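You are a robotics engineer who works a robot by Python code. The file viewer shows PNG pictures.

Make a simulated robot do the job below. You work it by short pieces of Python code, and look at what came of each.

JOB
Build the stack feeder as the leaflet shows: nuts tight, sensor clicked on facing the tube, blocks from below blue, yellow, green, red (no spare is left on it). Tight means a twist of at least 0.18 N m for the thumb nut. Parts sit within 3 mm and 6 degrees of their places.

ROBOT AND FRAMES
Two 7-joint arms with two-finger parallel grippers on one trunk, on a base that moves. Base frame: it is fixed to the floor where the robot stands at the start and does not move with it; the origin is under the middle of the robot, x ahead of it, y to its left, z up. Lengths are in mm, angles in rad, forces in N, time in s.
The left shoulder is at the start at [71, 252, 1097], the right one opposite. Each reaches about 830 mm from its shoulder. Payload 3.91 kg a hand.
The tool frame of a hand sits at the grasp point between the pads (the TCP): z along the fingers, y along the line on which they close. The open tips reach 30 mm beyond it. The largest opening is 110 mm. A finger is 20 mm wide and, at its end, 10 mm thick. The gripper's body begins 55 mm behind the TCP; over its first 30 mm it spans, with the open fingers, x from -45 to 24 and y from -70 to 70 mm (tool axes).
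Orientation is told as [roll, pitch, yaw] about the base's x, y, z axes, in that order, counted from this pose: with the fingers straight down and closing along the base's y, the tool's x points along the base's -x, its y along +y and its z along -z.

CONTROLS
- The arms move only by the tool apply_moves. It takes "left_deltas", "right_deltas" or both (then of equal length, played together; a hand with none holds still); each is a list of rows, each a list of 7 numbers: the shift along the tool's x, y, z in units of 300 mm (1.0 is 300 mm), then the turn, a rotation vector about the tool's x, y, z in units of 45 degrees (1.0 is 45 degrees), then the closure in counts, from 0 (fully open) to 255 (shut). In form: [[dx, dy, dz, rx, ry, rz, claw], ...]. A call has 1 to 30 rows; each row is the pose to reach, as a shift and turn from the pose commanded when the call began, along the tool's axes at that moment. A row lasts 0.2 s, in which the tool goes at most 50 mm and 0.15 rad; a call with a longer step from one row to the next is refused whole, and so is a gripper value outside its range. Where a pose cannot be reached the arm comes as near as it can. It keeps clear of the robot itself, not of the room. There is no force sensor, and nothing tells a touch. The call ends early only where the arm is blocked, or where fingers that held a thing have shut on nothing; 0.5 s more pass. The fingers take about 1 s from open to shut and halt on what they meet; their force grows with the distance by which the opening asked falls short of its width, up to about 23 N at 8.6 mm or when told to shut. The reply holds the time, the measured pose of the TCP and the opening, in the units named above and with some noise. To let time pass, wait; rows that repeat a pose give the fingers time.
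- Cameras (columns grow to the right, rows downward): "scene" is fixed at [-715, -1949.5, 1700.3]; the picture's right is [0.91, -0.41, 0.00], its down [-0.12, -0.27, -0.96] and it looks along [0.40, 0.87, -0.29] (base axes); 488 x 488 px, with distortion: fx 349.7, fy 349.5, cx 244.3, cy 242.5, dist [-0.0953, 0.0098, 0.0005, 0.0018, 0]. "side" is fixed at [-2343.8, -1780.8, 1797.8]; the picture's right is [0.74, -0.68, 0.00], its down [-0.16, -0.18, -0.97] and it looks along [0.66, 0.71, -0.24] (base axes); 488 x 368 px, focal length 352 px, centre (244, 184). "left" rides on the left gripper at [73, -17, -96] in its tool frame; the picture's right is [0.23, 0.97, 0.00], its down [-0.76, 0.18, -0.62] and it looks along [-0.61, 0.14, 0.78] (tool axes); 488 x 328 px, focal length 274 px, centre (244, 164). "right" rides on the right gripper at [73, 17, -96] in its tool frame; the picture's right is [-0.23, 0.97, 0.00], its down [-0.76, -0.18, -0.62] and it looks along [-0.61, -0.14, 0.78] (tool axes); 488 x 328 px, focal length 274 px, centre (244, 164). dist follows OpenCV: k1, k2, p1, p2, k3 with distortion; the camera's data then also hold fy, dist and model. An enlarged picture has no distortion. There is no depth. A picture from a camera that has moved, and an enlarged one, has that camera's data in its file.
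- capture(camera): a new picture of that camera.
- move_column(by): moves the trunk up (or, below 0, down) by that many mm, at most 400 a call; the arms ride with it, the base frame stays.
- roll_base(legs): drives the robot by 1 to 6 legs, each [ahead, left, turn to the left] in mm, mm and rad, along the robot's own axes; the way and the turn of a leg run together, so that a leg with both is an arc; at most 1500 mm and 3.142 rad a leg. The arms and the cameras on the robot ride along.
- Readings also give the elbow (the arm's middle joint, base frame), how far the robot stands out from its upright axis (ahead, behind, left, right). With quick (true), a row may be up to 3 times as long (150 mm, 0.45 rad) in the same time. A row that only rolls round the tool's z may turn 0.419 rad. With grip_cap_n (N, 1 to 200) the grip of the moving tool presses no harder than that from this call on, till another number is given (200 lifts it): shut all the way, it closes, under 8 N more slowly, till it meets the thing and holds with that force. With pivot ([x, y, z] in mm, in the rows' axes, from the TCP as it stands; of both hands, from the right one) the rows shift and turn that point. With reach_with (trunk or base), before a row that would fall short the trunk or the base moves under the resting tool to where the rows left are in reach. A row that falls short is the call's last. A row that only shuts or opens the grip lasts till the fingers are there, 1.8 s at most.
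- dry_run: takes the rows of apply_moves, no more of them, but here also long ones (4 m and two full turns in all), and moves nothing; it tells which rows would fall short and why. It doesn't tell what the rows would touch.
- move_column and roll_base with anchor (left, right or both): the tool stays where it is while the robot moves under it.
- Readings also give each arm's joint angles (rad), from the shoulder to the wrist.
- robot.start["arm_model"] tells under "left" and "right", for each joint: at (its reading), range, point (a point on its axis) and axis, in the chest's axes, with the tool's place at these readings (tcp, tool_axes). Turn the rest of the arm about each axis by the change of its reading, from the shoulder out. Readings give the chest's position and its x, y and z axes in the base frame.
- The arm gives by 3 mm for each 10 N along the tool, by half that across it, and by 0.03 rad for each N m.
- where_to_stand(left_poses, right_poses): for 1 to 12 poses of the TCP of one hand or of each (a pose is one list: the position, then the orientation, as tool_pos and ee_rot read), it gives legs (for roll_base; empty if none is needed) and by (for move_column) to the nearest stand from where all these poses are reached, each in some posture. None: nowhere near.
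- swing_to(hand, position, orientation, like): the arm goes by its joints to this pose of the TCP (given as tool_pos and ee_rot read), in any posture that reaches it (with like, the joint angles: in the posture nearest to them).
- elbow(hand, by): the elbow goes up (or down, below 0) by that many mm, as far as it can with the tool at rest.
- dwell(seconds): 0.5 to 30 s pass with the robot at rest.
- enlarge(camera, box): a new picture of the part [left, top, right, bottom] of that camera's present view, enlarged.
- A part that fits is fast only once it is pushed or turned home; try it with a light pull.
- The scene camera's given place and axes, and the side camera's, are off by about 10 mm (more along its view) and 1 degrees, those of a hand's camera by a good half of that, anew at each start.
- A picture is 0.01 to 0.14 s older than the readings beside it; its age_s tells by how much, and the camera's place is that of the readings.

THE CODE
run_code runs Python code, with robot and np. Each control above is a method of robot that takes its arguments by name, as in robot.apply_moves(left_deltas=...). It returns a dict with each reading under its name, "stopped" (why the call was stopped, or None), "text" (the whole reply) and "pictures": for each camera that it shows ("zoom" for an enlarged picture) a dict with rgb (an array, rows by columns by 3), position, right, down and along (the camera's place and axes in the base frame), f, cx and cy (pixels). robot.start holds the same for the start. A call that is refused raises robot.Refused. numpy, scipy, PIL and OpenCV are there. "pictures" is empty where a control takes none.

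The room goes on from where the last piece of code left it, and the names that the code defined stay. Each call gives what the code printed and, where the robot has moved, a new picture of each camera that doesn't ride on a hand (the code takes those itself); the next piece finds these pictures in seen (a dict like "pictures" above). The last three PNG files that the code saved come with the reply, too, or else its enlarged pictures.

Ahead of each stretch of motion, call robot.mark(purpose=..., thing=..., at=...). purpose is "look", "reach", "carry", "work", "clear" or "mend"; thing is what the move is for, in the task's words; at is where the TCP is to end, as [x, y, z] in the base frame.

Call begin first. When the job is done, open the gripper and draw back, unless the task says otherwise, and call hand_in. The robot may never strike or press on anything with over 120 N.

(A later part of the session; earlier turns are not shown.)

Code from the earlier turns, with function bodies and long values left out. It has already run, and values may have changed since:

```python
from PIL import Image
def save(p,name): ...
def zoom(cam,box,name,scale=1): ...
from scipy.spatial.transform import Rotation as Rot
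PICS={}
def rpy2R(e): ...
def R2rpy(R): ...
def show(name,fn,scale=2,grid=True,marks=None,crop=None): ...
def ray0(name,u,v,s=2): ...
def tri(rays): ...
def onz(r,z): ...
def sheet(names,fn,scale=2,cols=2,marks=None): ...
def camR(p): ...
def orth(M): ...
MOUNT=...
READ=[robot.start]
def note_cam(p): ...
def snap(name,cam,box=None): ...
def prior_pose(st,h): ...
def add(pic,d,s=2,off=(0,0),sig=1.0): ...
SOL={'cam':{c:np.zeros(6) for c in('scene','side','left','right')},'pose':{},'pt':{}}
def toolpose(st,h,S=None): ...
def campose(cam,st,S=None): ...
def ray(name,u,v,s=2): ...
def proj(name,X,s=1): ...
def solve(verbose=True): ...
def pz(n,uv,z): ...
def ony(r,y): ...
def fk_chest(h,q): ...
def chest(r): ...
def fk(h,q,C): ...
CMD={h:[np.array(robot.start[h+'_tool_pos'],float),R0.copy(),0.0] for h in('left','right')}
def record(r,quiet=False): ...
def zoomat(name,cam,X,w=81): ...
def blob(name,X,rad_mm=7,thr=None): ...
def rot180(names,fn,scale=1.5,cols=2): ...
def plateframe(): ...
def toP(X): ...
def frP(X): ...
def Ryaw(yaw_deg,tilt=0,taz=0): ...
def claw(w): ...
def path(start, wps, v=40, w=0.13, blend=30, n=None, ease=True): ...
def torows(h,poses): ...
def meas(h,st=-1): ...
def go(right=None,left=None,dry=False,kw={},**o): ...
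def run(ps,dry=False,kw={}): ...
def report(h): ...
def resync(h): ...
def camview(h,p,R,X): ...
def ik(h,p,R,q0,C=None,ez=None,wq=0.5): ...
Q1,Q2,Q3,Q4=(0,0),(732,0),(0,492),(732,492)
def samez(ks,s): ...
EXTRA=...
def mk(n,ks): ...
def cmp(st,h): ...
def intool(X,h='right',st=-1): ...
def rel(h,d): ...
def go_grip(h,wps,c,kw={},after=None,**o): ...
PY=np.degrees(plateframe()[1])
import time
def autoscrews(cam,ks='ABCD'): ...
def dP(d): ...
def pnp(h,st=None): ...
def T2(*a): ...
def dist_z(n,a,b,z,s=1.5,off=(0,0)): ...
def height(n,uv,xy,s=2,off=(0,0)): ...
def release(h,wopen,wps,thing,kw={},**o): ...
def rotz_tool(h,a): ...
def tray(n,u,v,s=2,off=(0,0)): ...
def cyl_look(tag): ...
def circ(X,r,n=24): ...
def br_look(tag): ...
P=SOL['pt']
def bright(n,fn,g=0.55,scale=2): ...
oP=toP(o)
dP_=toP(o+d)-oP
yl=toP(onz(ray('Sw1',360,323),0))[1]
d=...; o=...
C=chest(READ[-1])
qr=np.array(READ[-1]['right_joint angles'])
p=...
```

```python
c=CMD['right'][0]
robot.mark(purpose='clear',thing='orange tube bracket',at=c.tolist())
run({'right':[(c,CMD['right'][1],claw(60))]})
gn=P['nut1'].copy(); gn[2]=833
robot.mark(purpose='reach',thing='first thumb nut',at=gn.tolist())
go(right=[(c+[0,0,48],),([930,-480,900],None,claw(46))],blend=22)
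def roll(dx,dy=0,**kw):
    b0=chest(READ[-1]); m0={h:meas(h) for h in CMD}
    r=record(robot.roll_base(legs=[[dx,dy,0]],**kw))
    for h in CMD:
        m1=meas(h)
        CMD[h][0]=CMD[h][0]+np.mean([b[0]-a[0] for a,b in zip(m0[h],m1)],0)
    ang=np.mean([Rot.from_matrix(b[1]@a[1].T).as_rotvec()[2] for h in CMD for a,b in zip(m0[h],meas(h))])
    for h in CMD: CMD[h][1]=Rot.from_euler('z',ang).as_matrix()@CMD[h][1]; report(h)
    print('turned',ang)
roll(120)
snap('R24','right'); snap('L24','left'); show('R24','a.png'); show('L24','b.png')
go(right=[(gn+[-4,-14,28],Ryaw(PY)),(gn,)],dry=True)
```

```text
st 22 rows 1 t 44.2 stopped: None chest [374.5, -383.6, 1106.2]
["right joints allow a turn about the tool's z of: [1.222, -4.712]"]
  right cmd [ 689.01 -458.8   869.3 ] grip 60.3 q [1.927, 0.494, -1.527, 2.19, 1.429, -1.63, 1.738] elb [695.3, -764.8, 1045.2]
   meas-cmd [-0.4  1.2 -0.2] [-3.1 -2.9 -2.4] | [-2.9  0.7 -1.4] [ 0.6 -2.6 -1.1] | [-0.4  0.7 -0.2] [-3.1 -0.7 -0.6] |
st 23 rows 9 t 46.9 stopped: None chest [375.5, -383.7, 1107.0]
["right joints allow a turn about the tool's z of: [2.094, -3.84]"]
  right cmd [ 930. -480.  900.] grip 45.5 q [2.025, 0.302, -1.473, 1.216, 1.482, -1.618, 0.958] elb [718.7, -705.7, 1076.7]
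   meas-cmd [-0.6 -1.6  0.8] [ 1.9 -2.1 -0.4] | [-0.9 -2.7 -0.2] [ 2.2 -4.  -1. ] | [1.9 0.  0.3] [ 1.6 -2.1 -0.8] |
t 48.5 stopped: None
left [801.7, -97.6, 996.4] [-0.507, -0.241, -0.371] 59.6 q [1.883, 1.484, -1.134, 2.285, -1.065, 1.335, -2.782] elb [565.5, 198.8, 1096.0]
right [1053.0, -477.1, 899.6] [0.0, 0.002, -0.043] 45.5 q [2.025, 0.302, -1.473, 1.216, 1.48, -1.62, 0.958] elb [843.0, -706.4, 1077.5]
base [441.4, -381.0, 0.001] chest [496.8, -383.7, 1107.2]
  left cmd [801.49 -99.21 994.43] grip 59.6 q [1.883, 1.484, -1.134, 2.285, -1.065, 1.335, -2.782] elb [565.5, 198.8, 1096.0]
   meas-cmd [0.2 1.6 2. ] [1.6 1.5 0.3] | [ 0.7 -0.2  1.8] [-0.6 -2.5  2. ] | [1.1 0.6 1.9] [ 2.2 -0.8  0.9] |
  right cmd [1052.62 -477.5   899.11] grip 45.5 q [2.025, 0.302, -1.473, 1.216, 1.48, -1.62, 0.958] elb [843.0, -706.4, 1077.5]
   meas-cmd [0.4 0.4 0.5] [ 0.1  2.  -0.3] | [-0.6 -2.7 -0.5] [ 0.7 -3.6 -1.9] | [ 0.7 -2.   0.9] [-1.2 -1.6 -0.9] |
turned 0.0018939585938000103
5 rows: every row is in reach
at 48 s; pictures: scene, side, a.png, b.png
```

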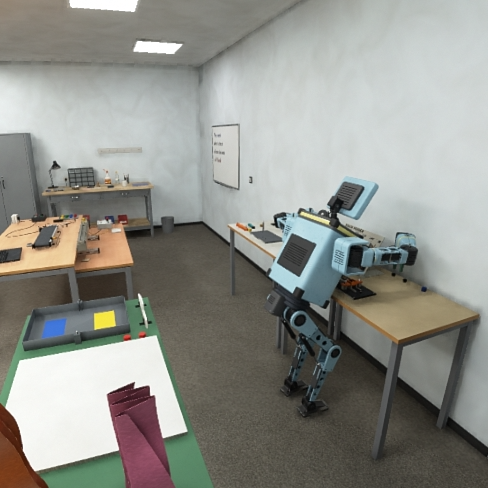

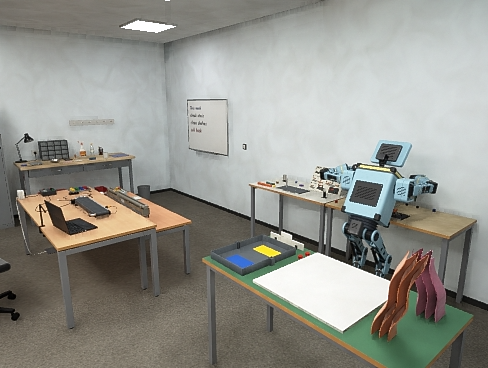

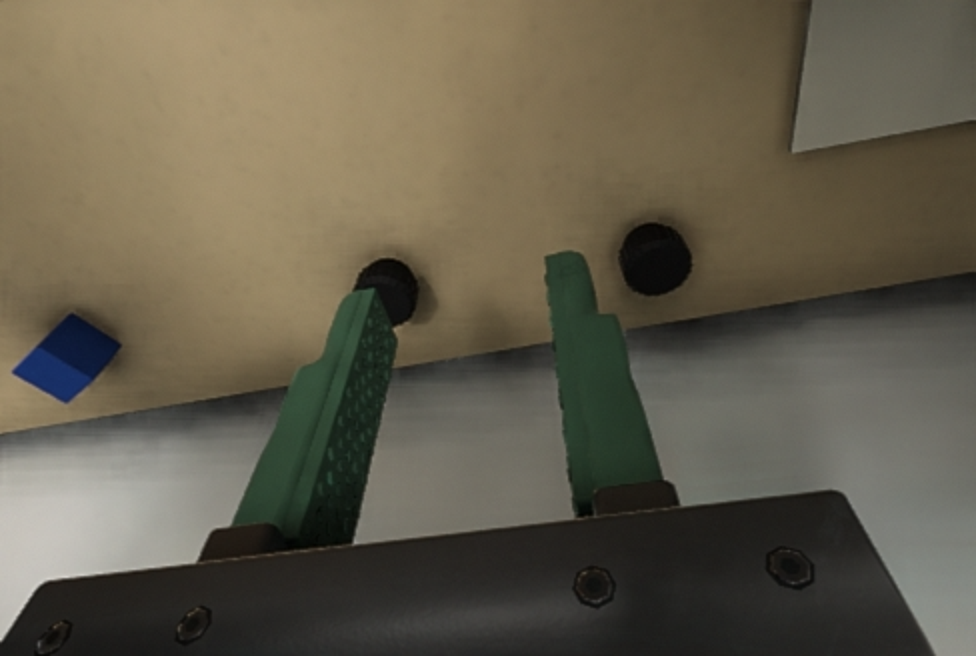

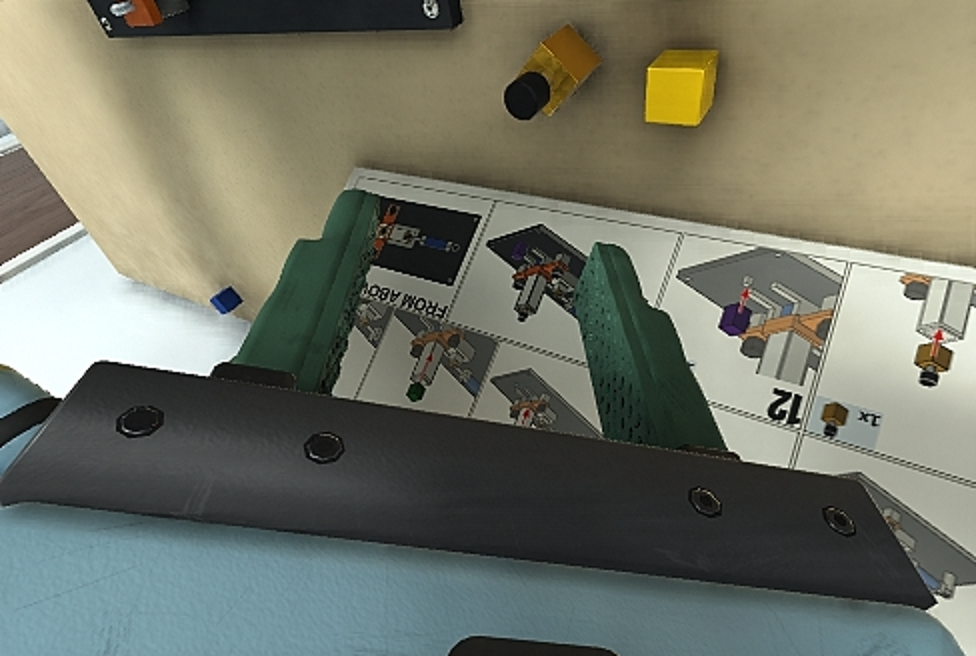

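```python
zoomat('R24n','right',P['nut1']); snap('R24u','right',[0,152,81,207]); snap('L24w','left',[235,8,316,63]); snap('L24y','left',[300,15,381,70])
def gam(n,g=0.6):
    PICS[n+'_g']=dict(PICS[n]); PICS[n+'_g']['rgb']=(255*(PICS[n]['rgb']/255.)**g).astype(np.uint8); return n+'_g'
sheet([gam('R24n'),gam('R24u'),'L24w','L24y'],'a.png',1.5,marks={'R24n_g':mk('R24n',circ(P['nut1'],11.5,16))})
snap('L24f','left',[230,108,311,163]); rot180(['L24f'],'b.png',2.5,1)
zoomat('Sr','scene',CMD['right'][0]+[0,0,100],60); zoomat('Dr','side',CMD['right'][0]+[0,0,100],60); sheet(['Sr','Dr'],'c.png',1.5)
```

```text
at 48 s; pictures: a.png, b.png, c.png
```

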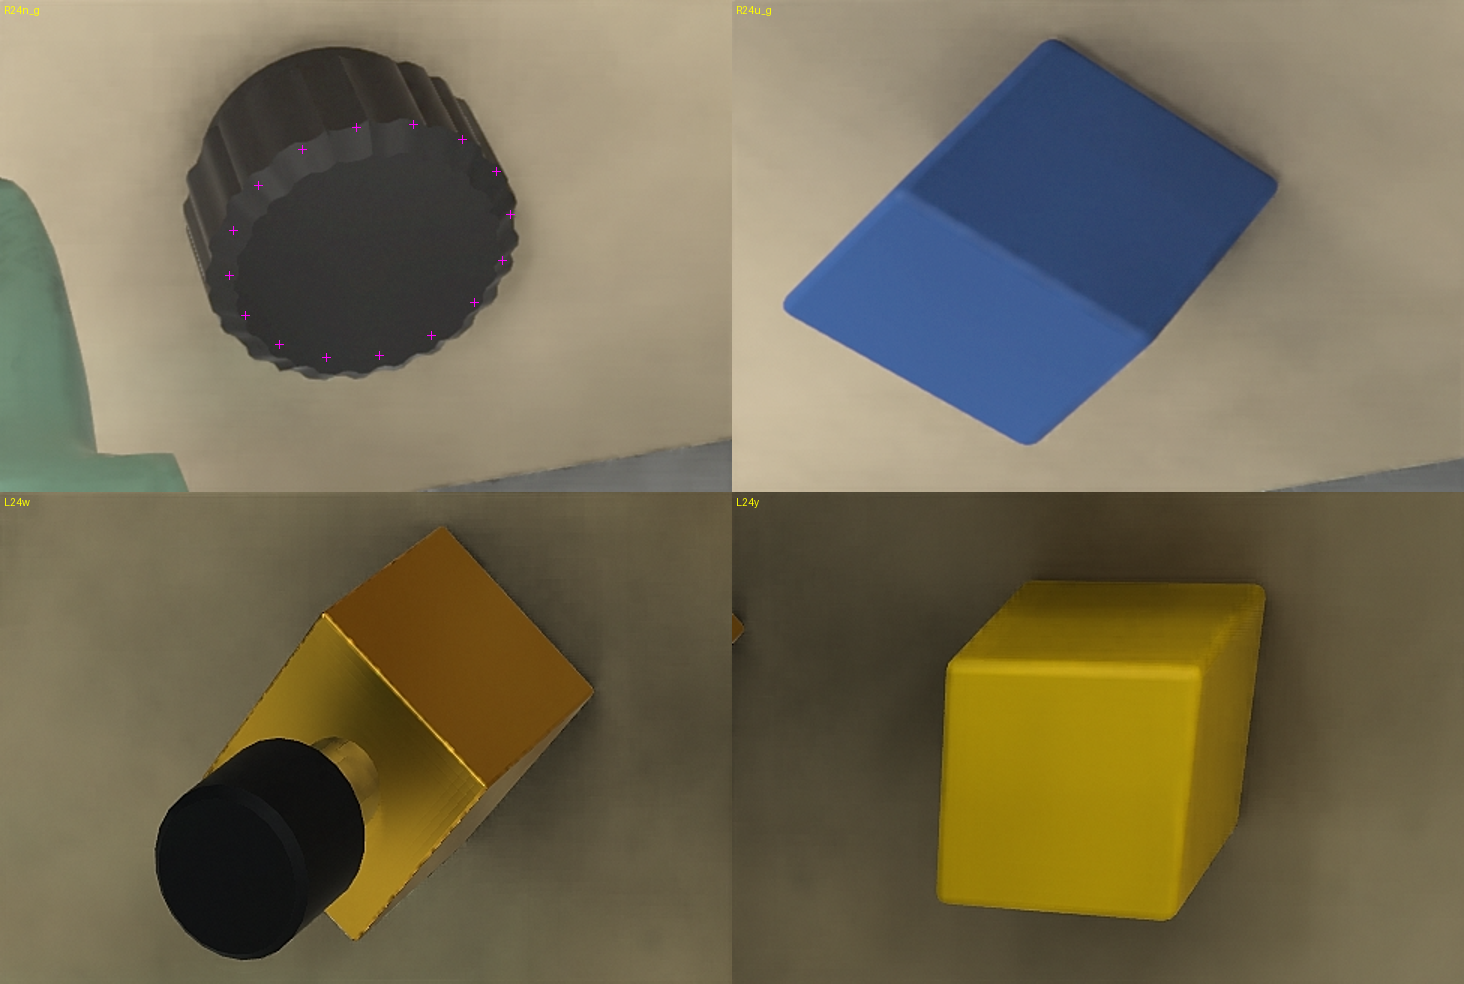

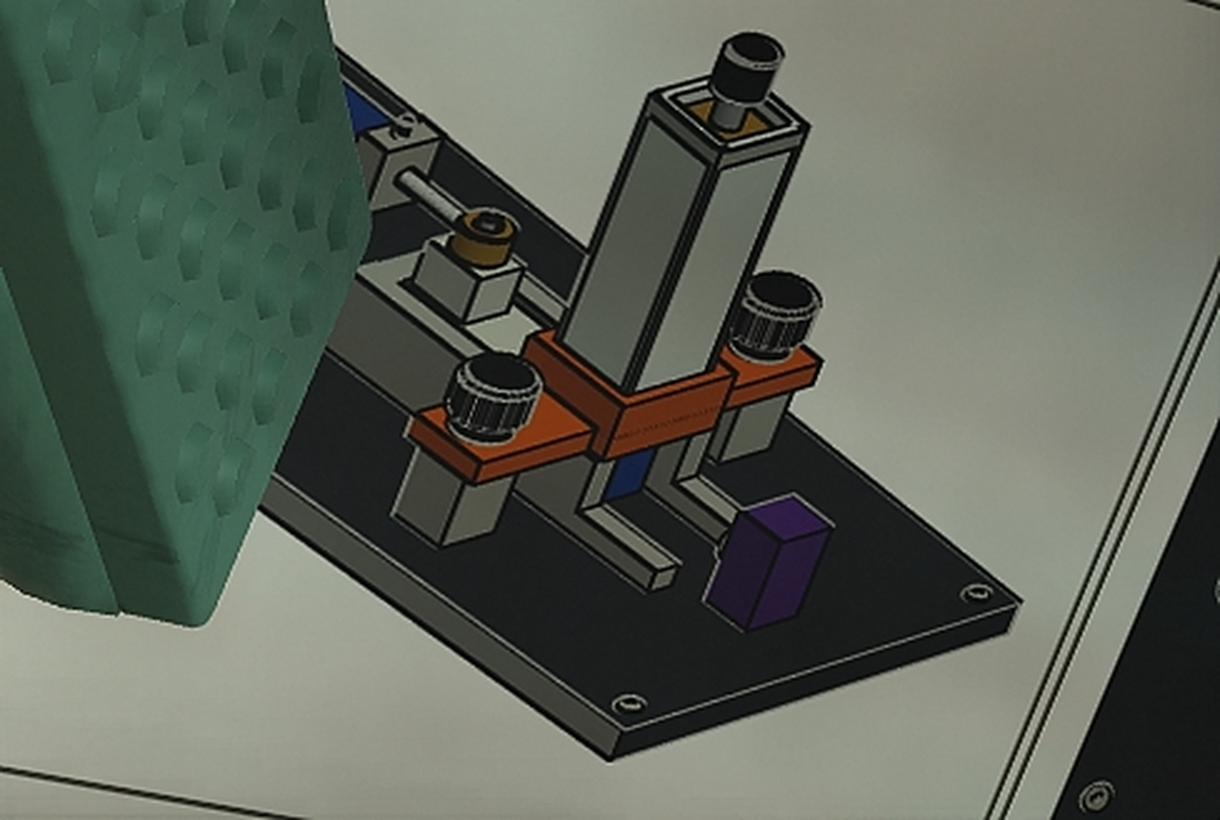

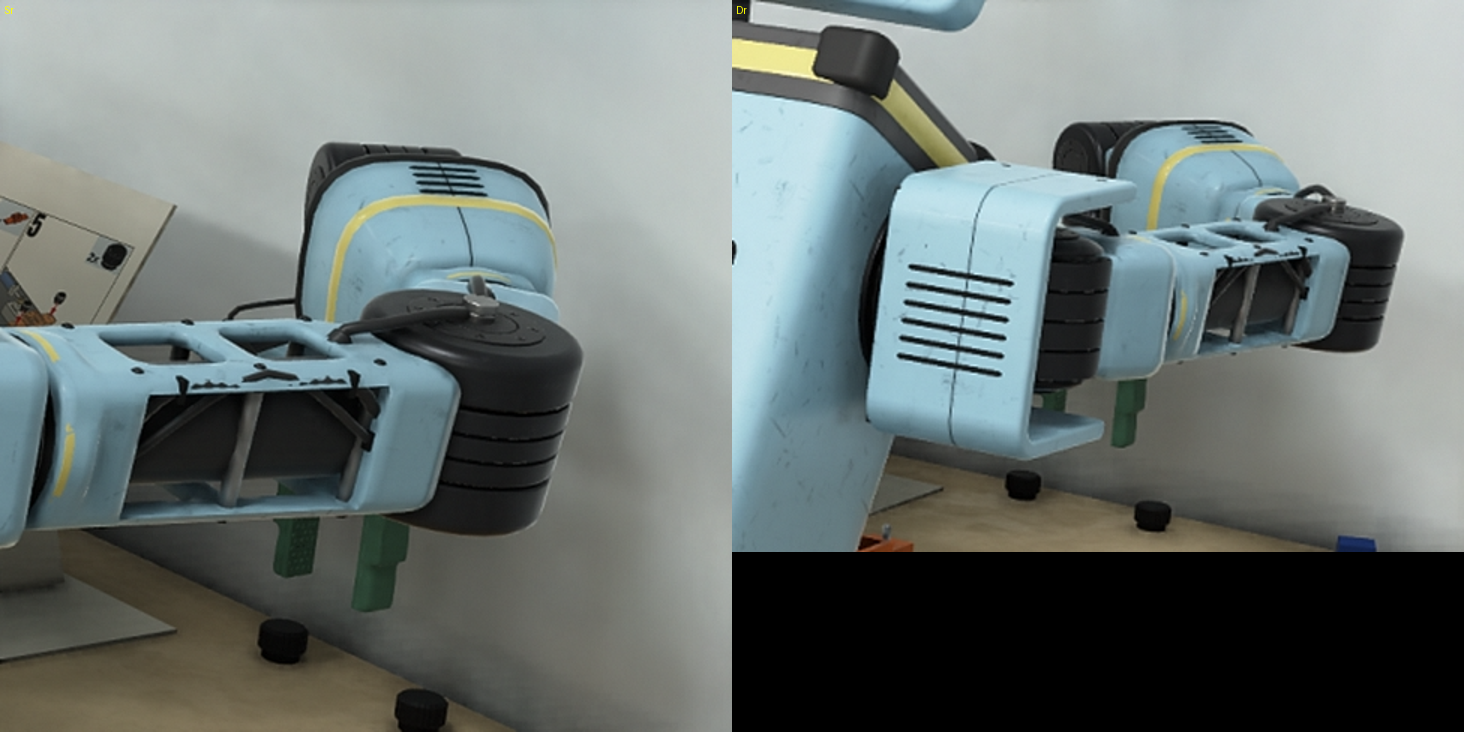

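```python
add('R24n',{'nut1':(366,262)},1.5,Q1,2.5)
add('R24u',{'bl_a':(900,192),'bl_b':(1156,340),'bl_c':(1030,447),'bl_d':(781,306)},1.5,Q2,2)
add('L1u',{'bl_a':(852,213),'bl_b':(940,320),'bl_c':(818,337),'bl_d':(729,237)},1.5,Q2,2)
add('L24y',{'ye_a':(946,662),'ye_b':(1200,668),'ye_c':(1173,922),'ye_d':(936,902)},1.5,Q4,2)
add('L1w',{'ye_a':(508,763),'ye_b':(633,805),'ye_c':(530,936),'ye_d':(412,895),'knob':(322,789)},1.5,Q3,2)
add('L24w',{'knob':(225,875)},1.5,Q3,2); add('L3y',{'knob':(94,815)},1.5,Q3,2)
EXTRA+=[samez(['bl_a','bl_b','bl_c','bl_d','ye_a','ye_b','ye_c','ye_d','green'],0.2),samez(['nut1','nut2'],0.1)]
t=time.time(); solve(False); P=SOL['pt']; print(time.time()-t); cmp(24,'right')
for k in ['bl_a','bl_b','bl_c','bl_d','ye_a','ye_b','ye_c','ye_d','knob','nut1','nut2']: print(k,P[k])
for n,uvs in (('L24w',[(324,613),(486,787),(356,941)]),('L1w',[(157,692),(318,618),(185,822)])): print([onz(ray(n,u,v-492,1.5),828) for u,v in uvs])
print([onz(ray('L24w',u,v-492,1.5),798) for u,v in [(441,526),(595,691)]])
print(intool(P['nut1']))
```

```text
rms 0.57 big: [('R3n', 'nut2', [0.4, 3.0]), ('R4s', ('T', 'right', -10, -21.9, 30), [2.6, 1.7]), ('R21', 'peg', [-0.1, 2.8])]
8.81280517578125
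24 right vision [1051.29 -478.56  899.42] others-vision [1.7 1.5 0.2] [-0.2  2.7  0.9] | [ 0.7 -1.6 -0.8] [ 0.4 -2.9 -0.7] | [ 2.  -0.9  0.6] [-1.5 -0.9  0.3] |
bl_a [1058.73 -668.78  822.44]
bl_b [1081.06 -659.31  822.42]
bl_c [1090.35 -682.1   822.47]
bl_d [1067.81 -690.89  822.55]
ye_a [ 802.78 -117.64  822.44]
ye_b [804.09 -93.06 822.48]
ye_c [828.74 -94.47 822.49]
ye_d [ 827.01 -118.96  822.49]
knob [ 805.39 -166.61  853.8 ]
nut1 [1092.08 -417.91  816.42]
nut2 [1080.92 -523.94  816.41]
[array([ 788.21, -165.5 ,  828.  ]), array([ 806.18, -148.97,  828.  ]), array([ 822.81, -166.72,  828.  ])]
[array([ 804.55, -183.42,  828.  ]), array([ 788.28, -165.53,  828.  ]), array([ 822.75, -167.25,  828.  ])]
[array([ 788.29, -165.94,  798.  ]), array([ 806.41, -148.97,  798.  ])]
[-38.04  62.35  83.05]
at 48 s; pictures: none, as the robot has not moved
```

```python
def off(h): return CMD[h][0]-toolpose(len(READ)-1,h)[0]
go(right=[(np.array([1091.5,-418,853])+[0.3,0.8,0],Ryaw(PY),claw(42))],v=30)
zoomat('R25n','right',P['nut1'],110); show(gam('R25n'),'a.png',2,marks=mk('R25n',circ(P['nut1'],10.7,16)))
```

```text
st 25 rows 5 t 49.8 stopped: None chest [496.4, -383.4, 1107.2]
["right joints allow a turn about the tool's z of: [2.269, -3.665]"]
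  right cmd [1091.8 -417.2  853. ] grip 42.6 q [1.967, 0.005, -1.487, 0.749, 1.426, -1.536, 0.791] elb [842.3, -606.1, 1056.1]
   meas-cmd [-0.8 -1.2 -1.1] [ 1.  -0.  -0.4] | [-2.6 -1.5 -1.4] [ 1.2 -1.5 -0.3] | [-1.4 -1.1 -0.8] [0.3 2.4 0.8] |
at 50 s; pictures: scene, side, a.png
```

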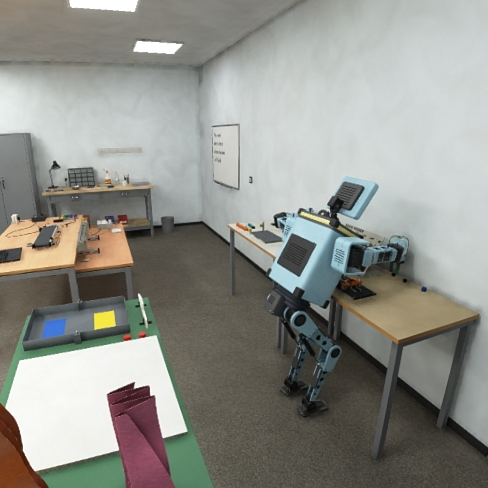

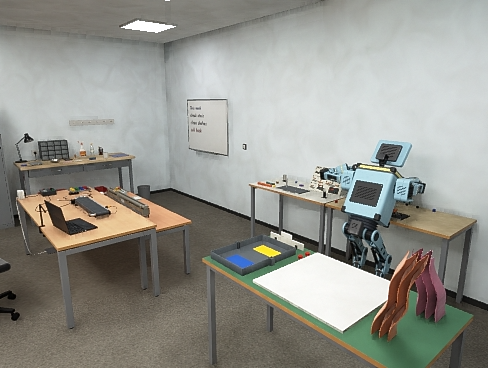

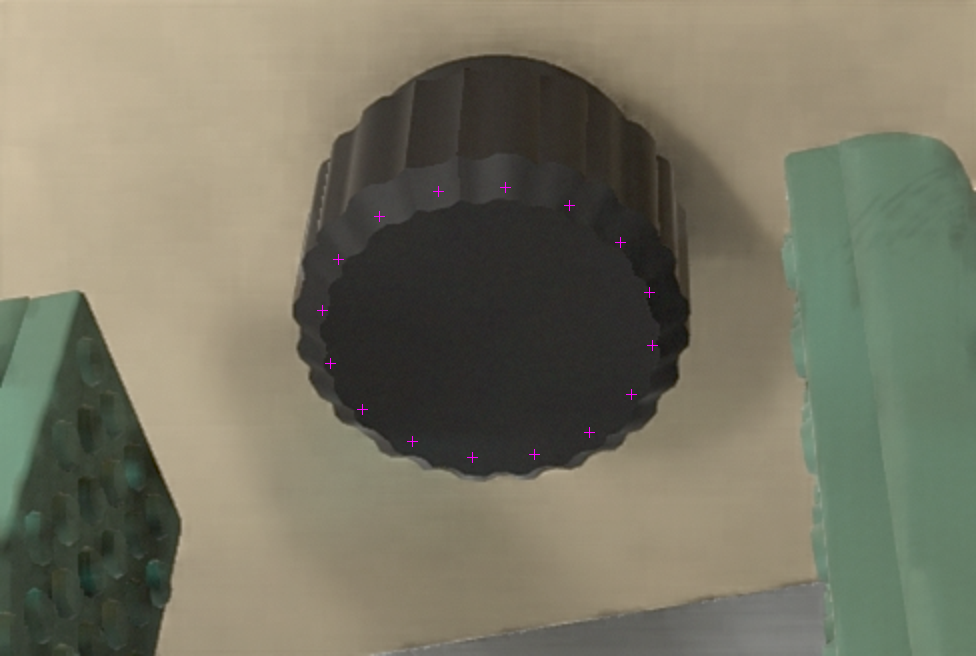

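```python
add('R25n',{'nut1':(494,342.5)},2,Q1,1.5); pnp('right'); q=intool(P['nut1']); print(q)
go_grip('right',[(rel('right',[q[0],q[1],q[2]-16.5]),)],255,v=12)
snap('R26n','right',[175,115,285,189]); show(gam('R26n'),'a.png',2,marks=[proj('R26n',toolpose(26,'right')[0]+toolpose(26,'right')[1]@x) for x in circ([0,0,16.5],10.7,16)])
```

```text
pnp right 1 rms 0.12 [-0.82 -0.16 -0.49 -0.01  0.06  0.  ]
[-2.73  0.9  34.84]
st 26 rows 5 t 51.1 stopped: None chest [496.4, -383.6, 1107.2]
["right joints allow a turn about the tool's z of: [2.269, -3.665]"]
  right cmd [1094.57 -416.42  834.66] grip 24.8 q [1.943, -0.023, -1.489, 0.688, 1.41, -1.508, 0.759] elb [844.0, -594.8, 1048.8]
   meas-cmd [-1.4 -0.5  2.9] [ 1.  -1.  -0.4] | [-2.5 -0.6  1.7] [ 1.5 -2.  -0.1] | [-0.4 -0.8  1.4] [ 0.7 -0.2  1.4] |
at 51 s; pictures: scene, side, a.png
```

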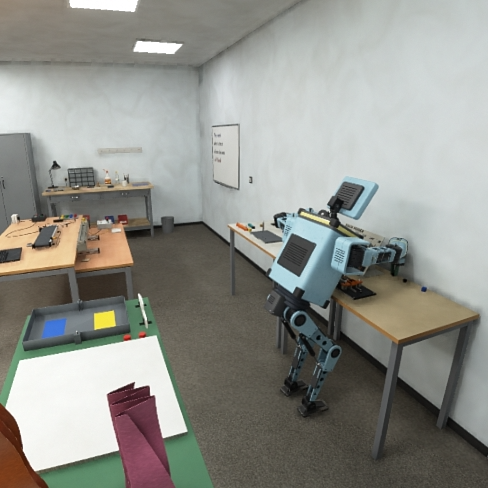

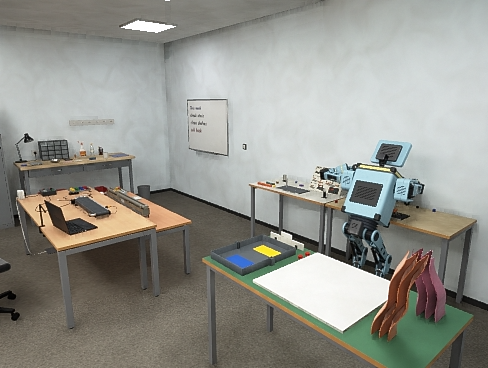

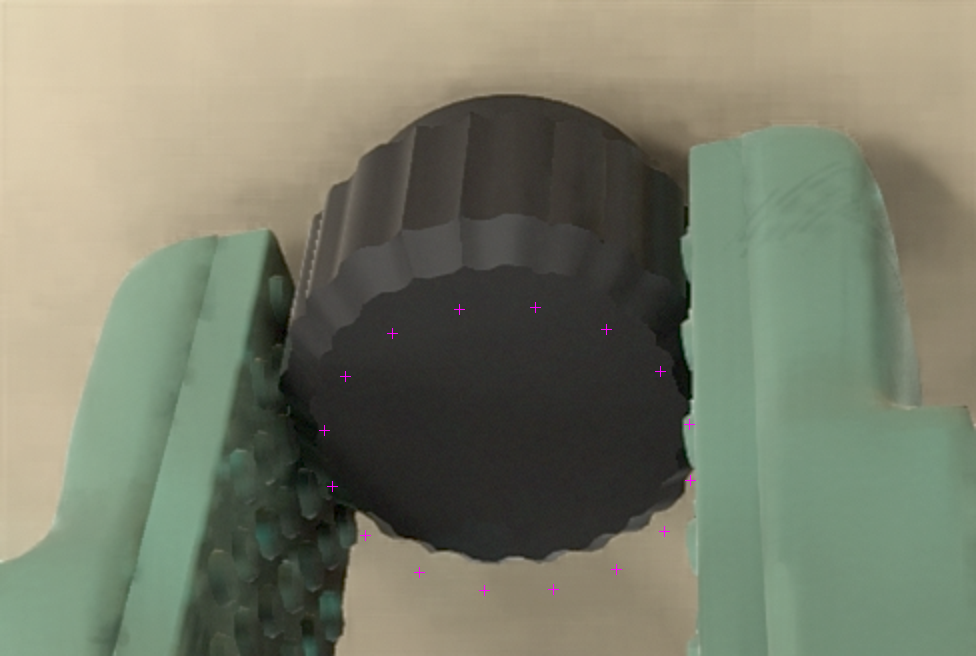

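```python
o,d=tray('R26n',496.5,418); print([ (o+d*(z-o[2])/d[2]) for z in (17,18,19,19.6,20.5)])
def tproj(n,X):
    p=PICS[n]; t,M=MOUNT[p['cam']]; c=SOL['cam'][p['cam']]; q=(np.asarray(X,float)-t-c[:3])@(M@Rot.from_rotvec(c[3:]*1e-3).as_matrix())
    return np.stack([p['cx']+p['f']*q[...,0]/q[...,2],p['cy']+p['f']*q[...,1]/q[...,2]],-1)
nt=o+d*(19.4-o[2])/d[2]
show(gam('R26n'),'a.png',2,marks=list(tproj('R26n',circ(nt,10.7,16)+circ(nt+[0,0,18.4],11,24)+[np.array([10,-12.4,30]),np.array([10,12.4,30])])))
c=CMD['right'][0]; sF=P['studF']
w=[(c+[-12,-20,28],),([990,-490,905],Ryaw(5)),([sF[0]+10,sF[1]-3,920],Ryaw(177.4)),([sF[0]+0.5,sF[1],899.5],)]
go(right=w,dry=True,blend=15,w=0.145)
```

```text
[array([ 2.48, -0.12, 17.  ]), array([ 1.74, -0.37, 18.  ]), array([ 0.99, -0.62, 19.  ]), array([ 0.54, -0.77, 19.6 ]), array([-0.13, -1.  , 20.5 ])]
27 rows: every row is in reach
at 51 s; pictures: scene, side, a.png
```

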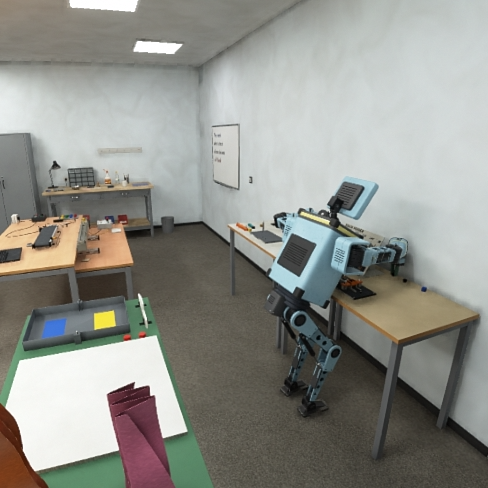

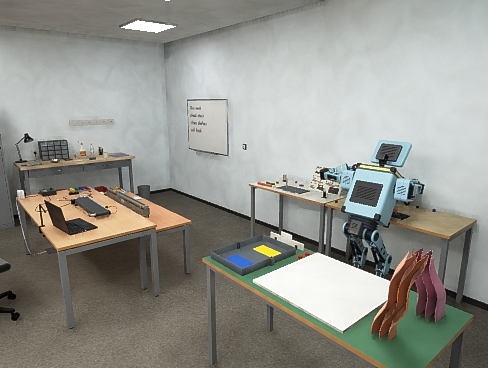

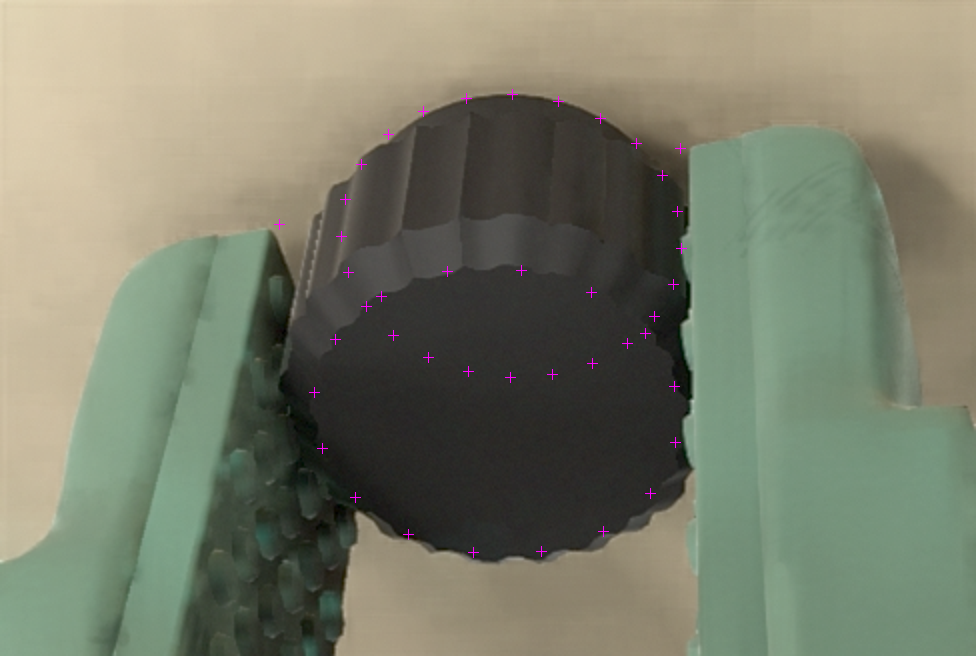

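```python
robot.mark(purpose='carry',thing='first thumb nut',at=[float(sF[0]),float(sF[1]),890])
go(right=w,blend=15,w=0.145)
def nut_look(tag,stud):
    snap('R'+tag,'right'); snap('Rn'+tag,'right',[160,85,300,179]); zoomat('Ln'+tag,'left',stud); zoomat('Sn'+tag,'scene',stud,50)
    show('R'+tag,'a.png'); sheet([gam('Rn'+tag),gam('Ln'+tag)],'b.png',2,1); show('Sn'+tag,'c.png',1.5)
nut_look('27',sF)
```

```text
st 27 rows 27 t 57.0 stopped: None chest [496.2, -384.0, 1107.9]
["right joints allow a turn about the tool's z of: [4.189, -1.745]"]
  right cmd [ 744.27 -461.47  899.5 ] grip 24.8 q [1.993, 0.48, -1.511, 2.405, 1.52, -1.646, -1.164] elb [823.2, -759.8, 1069.7]
   meas-cmd [ 0.8 -1.4  1.2] [-1.   0.  -4.2] | [-3.4 -2.5 -0.2] [-1.7  2.7 -2. ] | [ 1.  -1.9  1. ] [-0.1 -2.  -5.9] |
at 57 s; pictures: scene, side, a.png, b.png, c.png
```

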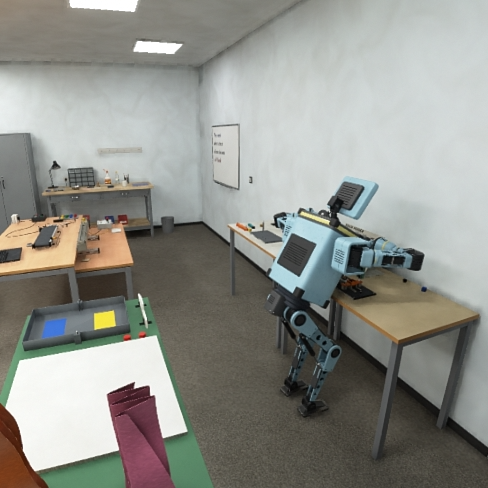

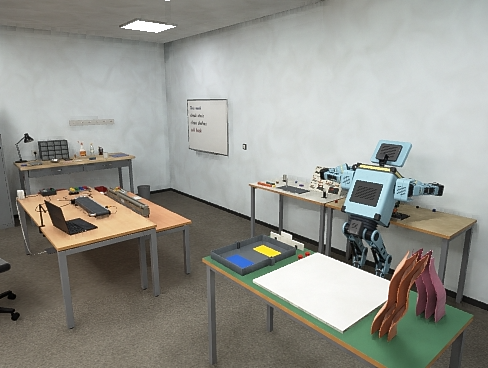

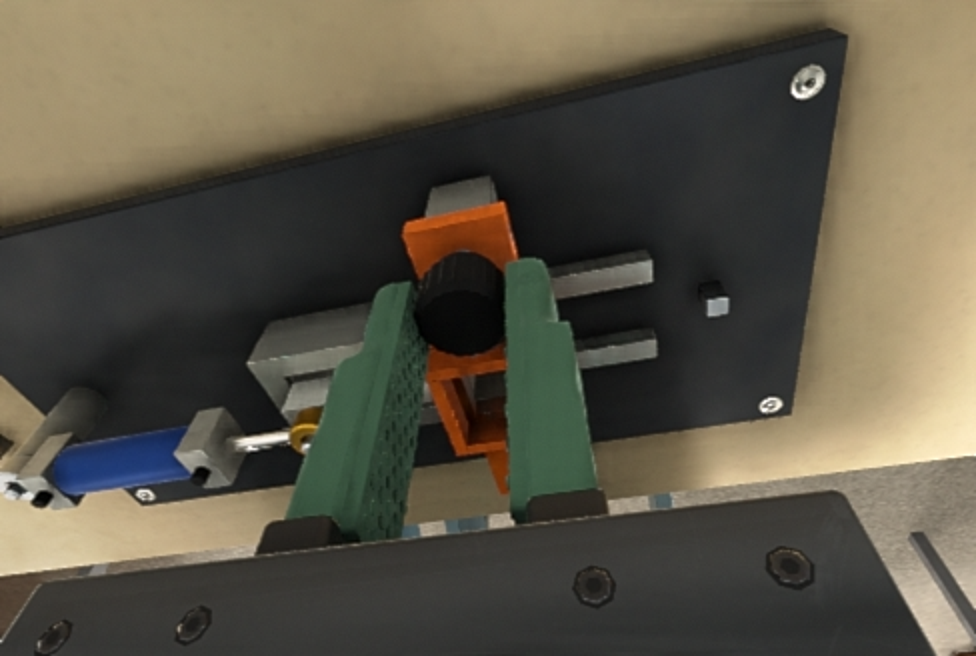

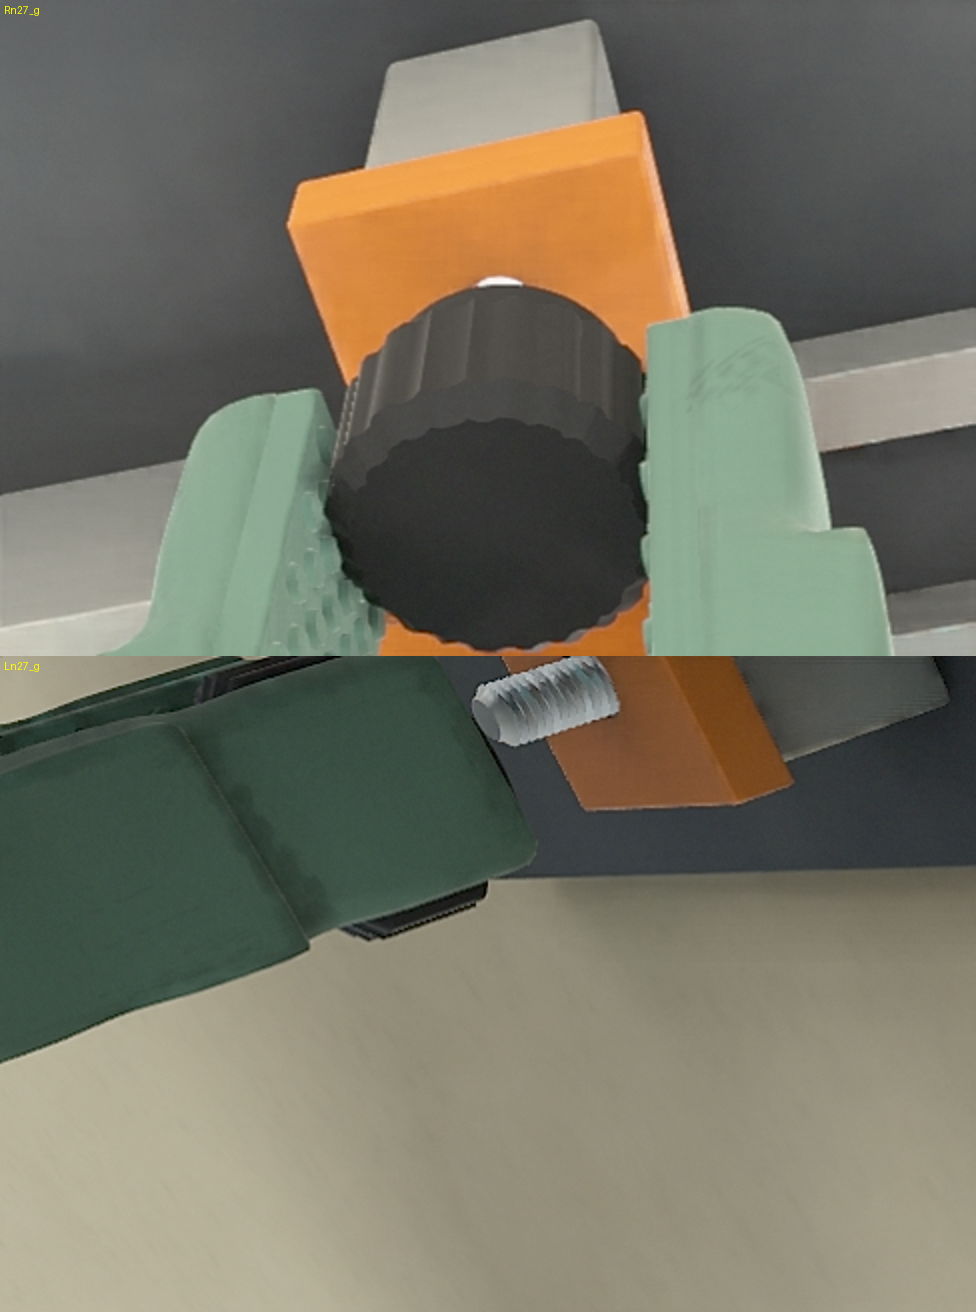

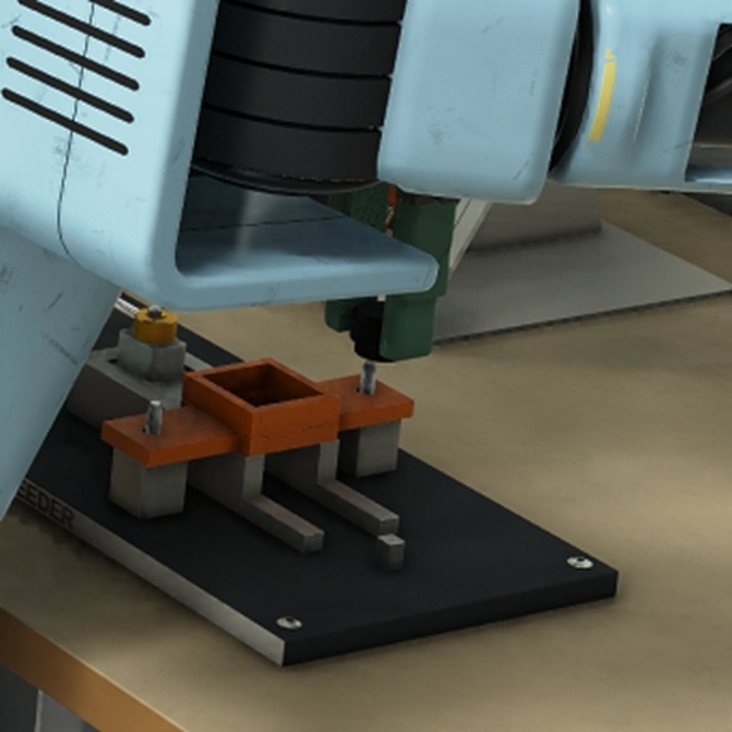

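```python
autoscrews('right','ACD'); add('R27',{'peg':(717,306),'ch_out_f':(247,363)},2,Q1,0.5)
autoscrews('left','BD'); add('Ln27',{'studF':(485,718)},2,(0,656),1)
solve(False); P=SOL['pt']; cmp(27,'right'); cmp(27,'left'); print(SOL['cam'])
print('stud in tool',intool(P['studF']))
p,R=toolpose(27,'right')
def ray_t(n,u,v,s=2,h='right'):
    p,R=toolpose(PICS[n]['st'],h); o,d=ray(n,u,v,s); return (o-p)@R,d@R
def ony(r,y): o,d=r; return o+d*(y-o[1])/d[1]
for uv in [(197,682),(268,657),(380,938),(475,906),(485,718)]: print(uv,ony(ray_t('Ln27',uv[0],uv[1]-656),0))
for uv in [(177,722),(309,950)]: print('finger',ony(ray_t('Ln27',uv[0],uv[1]-656),-27))
o,d=tray('R26n',496.5,418); print([ (o+d*(z-o[2])/d[2]) for z in (17,18,19,20)])
sheet([gam('Rn27'),gam('Ln27')],'b.png',2,1,marks={'Rn27_g':mk('Rn27',circ(P['studF']-[0,0,13],3,12)+[P['pF_a']-[0,0,26],P['pF_c']-[0,0,26]]),'Ln27_g':mk('Ln27',[p+R@x for x in circ([1,0,20.5],13,40)+circ([1,0,32.5],13,40)])})
```

```text
right [('A', True, 1.07, array([6.6, 6.3])), ('C', True, 1.06, array([-0.8,  7.5])), ('D', True, 1.01, array([-8.2, 19.4]))]
left [('B', False, 0.76, array([4.4, 8. ]))]
rms 0.57 big: [('R3n', 'nut2', [0.4, 3.0]), ('R4s', ('T', 'right', -10, -21.9, 30), [2.7, 1.7]), ('R21', 'peg', [-0.2, 2.8])]
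27 right vision [ 744.49 -463.66  900.32] others-vision [0.6 0.8 0.4] [ 0.5 -0.6 -0.4] | [-3.7 -0.4 -1.1] [-0.1  2.1  1.7] | [0.8 0.2 0.2] [ 1.4 -2.6 -2.1] | [-0.2  2.2 -0.8] [ 1.5 -0.6  3.8] |
27 left vision [801.18 -98.51 996.52] others-vision [0.1 0.8 0.2] [ 1.   2.2 -0.5] | [ 0.6 -0.9  0.1] [-1.2 -2.3  1.1] | [ 1.  -0.5  0. ] [1. 0. 1.] | [ 0.3 -0.7 -2.1] [-0.7  0.7 -0.8] |
{'scene': array([-11.13,  -2.13,   9.  ,  -2.26,   8.93,   2.92]), 'side': array([-0.43, -1.72,  4.67, 10.47,  1.36,  2.74]), 'left': array([  5.45,  -2.01,  -9.24, -10.57,  13.1 ,  -1.55]), 'right': array([ 11.61,  10.66,   3.  ,  -0.69, -11.02,  -7.94])}
stud in tool [-0.9  -2.24 43.12]
(197, 682) [-10.81   0.    18.32]
(268, 657) [-11.1    0.    26.26]
(380, 938) [14.71  0.   21.32]
(475, 906) [14.9   0.   32.57]
(485, 718) [-0.65  0.   44.25]
finger [-10.53 -27.     2.41]
finger [  9.87 -27.     1.97]
[array([ 2.49, -0.12, 17.  ]), array([ 1.74, -0.37, 18.  ]), array([ 1.  , -0.62, 19.  ]), array([ 0.25, -0.88, 20.  ])]
at 57 s; pictures: b.png
```

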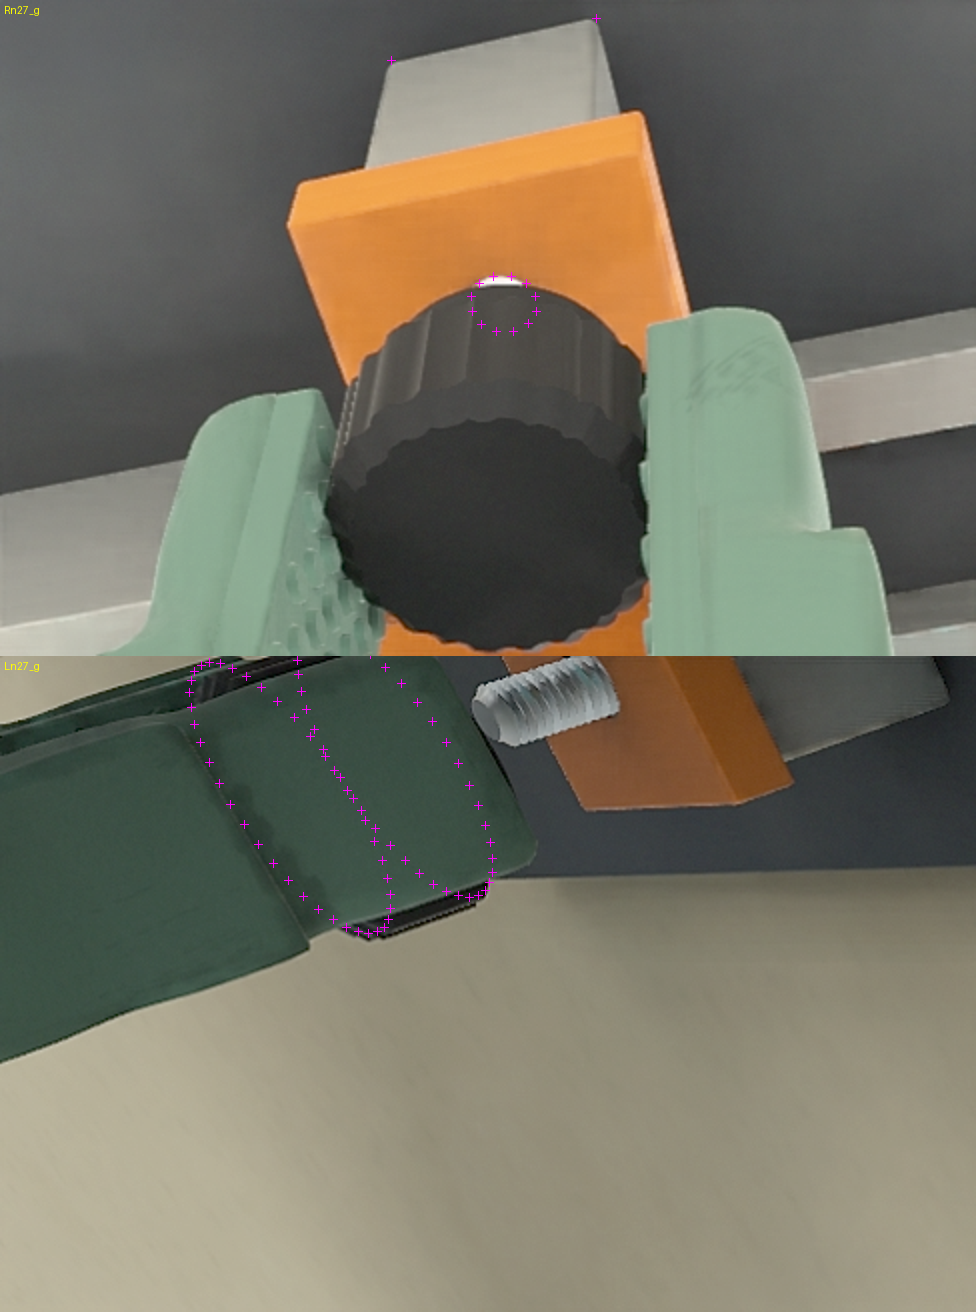

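```python
NUT=np.array([1.9,-0.3,17.8])
go(right=[(rel('right',[-2.7,-2.1,5.5]),)],v=4)
def locate(h='right',ks='ABCD'):
    autoscrews(h,ks); pnp(h); st=len(READ)-1; cmp(st,h); return toolpose(st,h)
locate('right','ACD'); print('stud in tool',intool(P['studF']),'nut',NUT)
def nut_look2(stud):
    tag=str(len(READ)-1); snap('Rn'+tag,'right',[160,85,300,179]); zoomat('Ln'+tag,'left',stud); zoomat('Sn'+tag,'scene',stud,40)
    PICS['Sc']=dict(PICS['Sn'+tag]); PICS['Sc']['rgb']=PICS['Sc']['rgb'][80:408]
    sheet([gam('Rn'+tag),gam('Ln'+tag),gam('Sc',0.7)],'a.png',1.5,2)
nut_look2(sF)
```

```text
st 28 rows 4 t 58.0 stopped: None chest [496.2, -383.9, 1107.9]
["right joints allow a turn about the tool's z of: [4.189, -1.745]"]
  right cmd [ 741.67 -459.25  894.  ] grip 24.8 q [1.981, 0.469, -1.525, 2.409, 1.501, -1.642, -1.15] elb [826.7, -756.9, 1066.5]
   meas-cmd [-0.3 -1.   1.3] [-1.   0.  -5.2] | [-3.6 -2.3 -0.4] [-2.3  3.  -4.4] | [-0.3 -1.8  0.4] [-0.7 -0.2 -5.1] |
right [('A', True, 1.05, array([6.3, 5.3])), ('C', True, 1.06, array([-4.1,  6.8])), ('D', True, 1.01, array([-10.7,  19.4]))]
pnp right 3 rms 0.24 [ 1.84 -0.58  0.41 -0.06 -0.54 -0.93]
28 right vision [ 741.56 -461.49  894.84] others-vision [-0.2  1.2  0.5] [ 0.7 -1.   0.5] | [-3.5 -0.  -1.3] [-0.6  2.   1.3] | [-0.2  0.4 -0.4] [ 1.  -1.2  0.7] | [ 0.1  2.2 -0.8] [ 1.7 -1.   5.8] |
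stud in tool [ 2.14 -0.22 37.64] nut [ 1.9 -0.3 17.8]
at 58 s; pictures: scene, side, a.png
```

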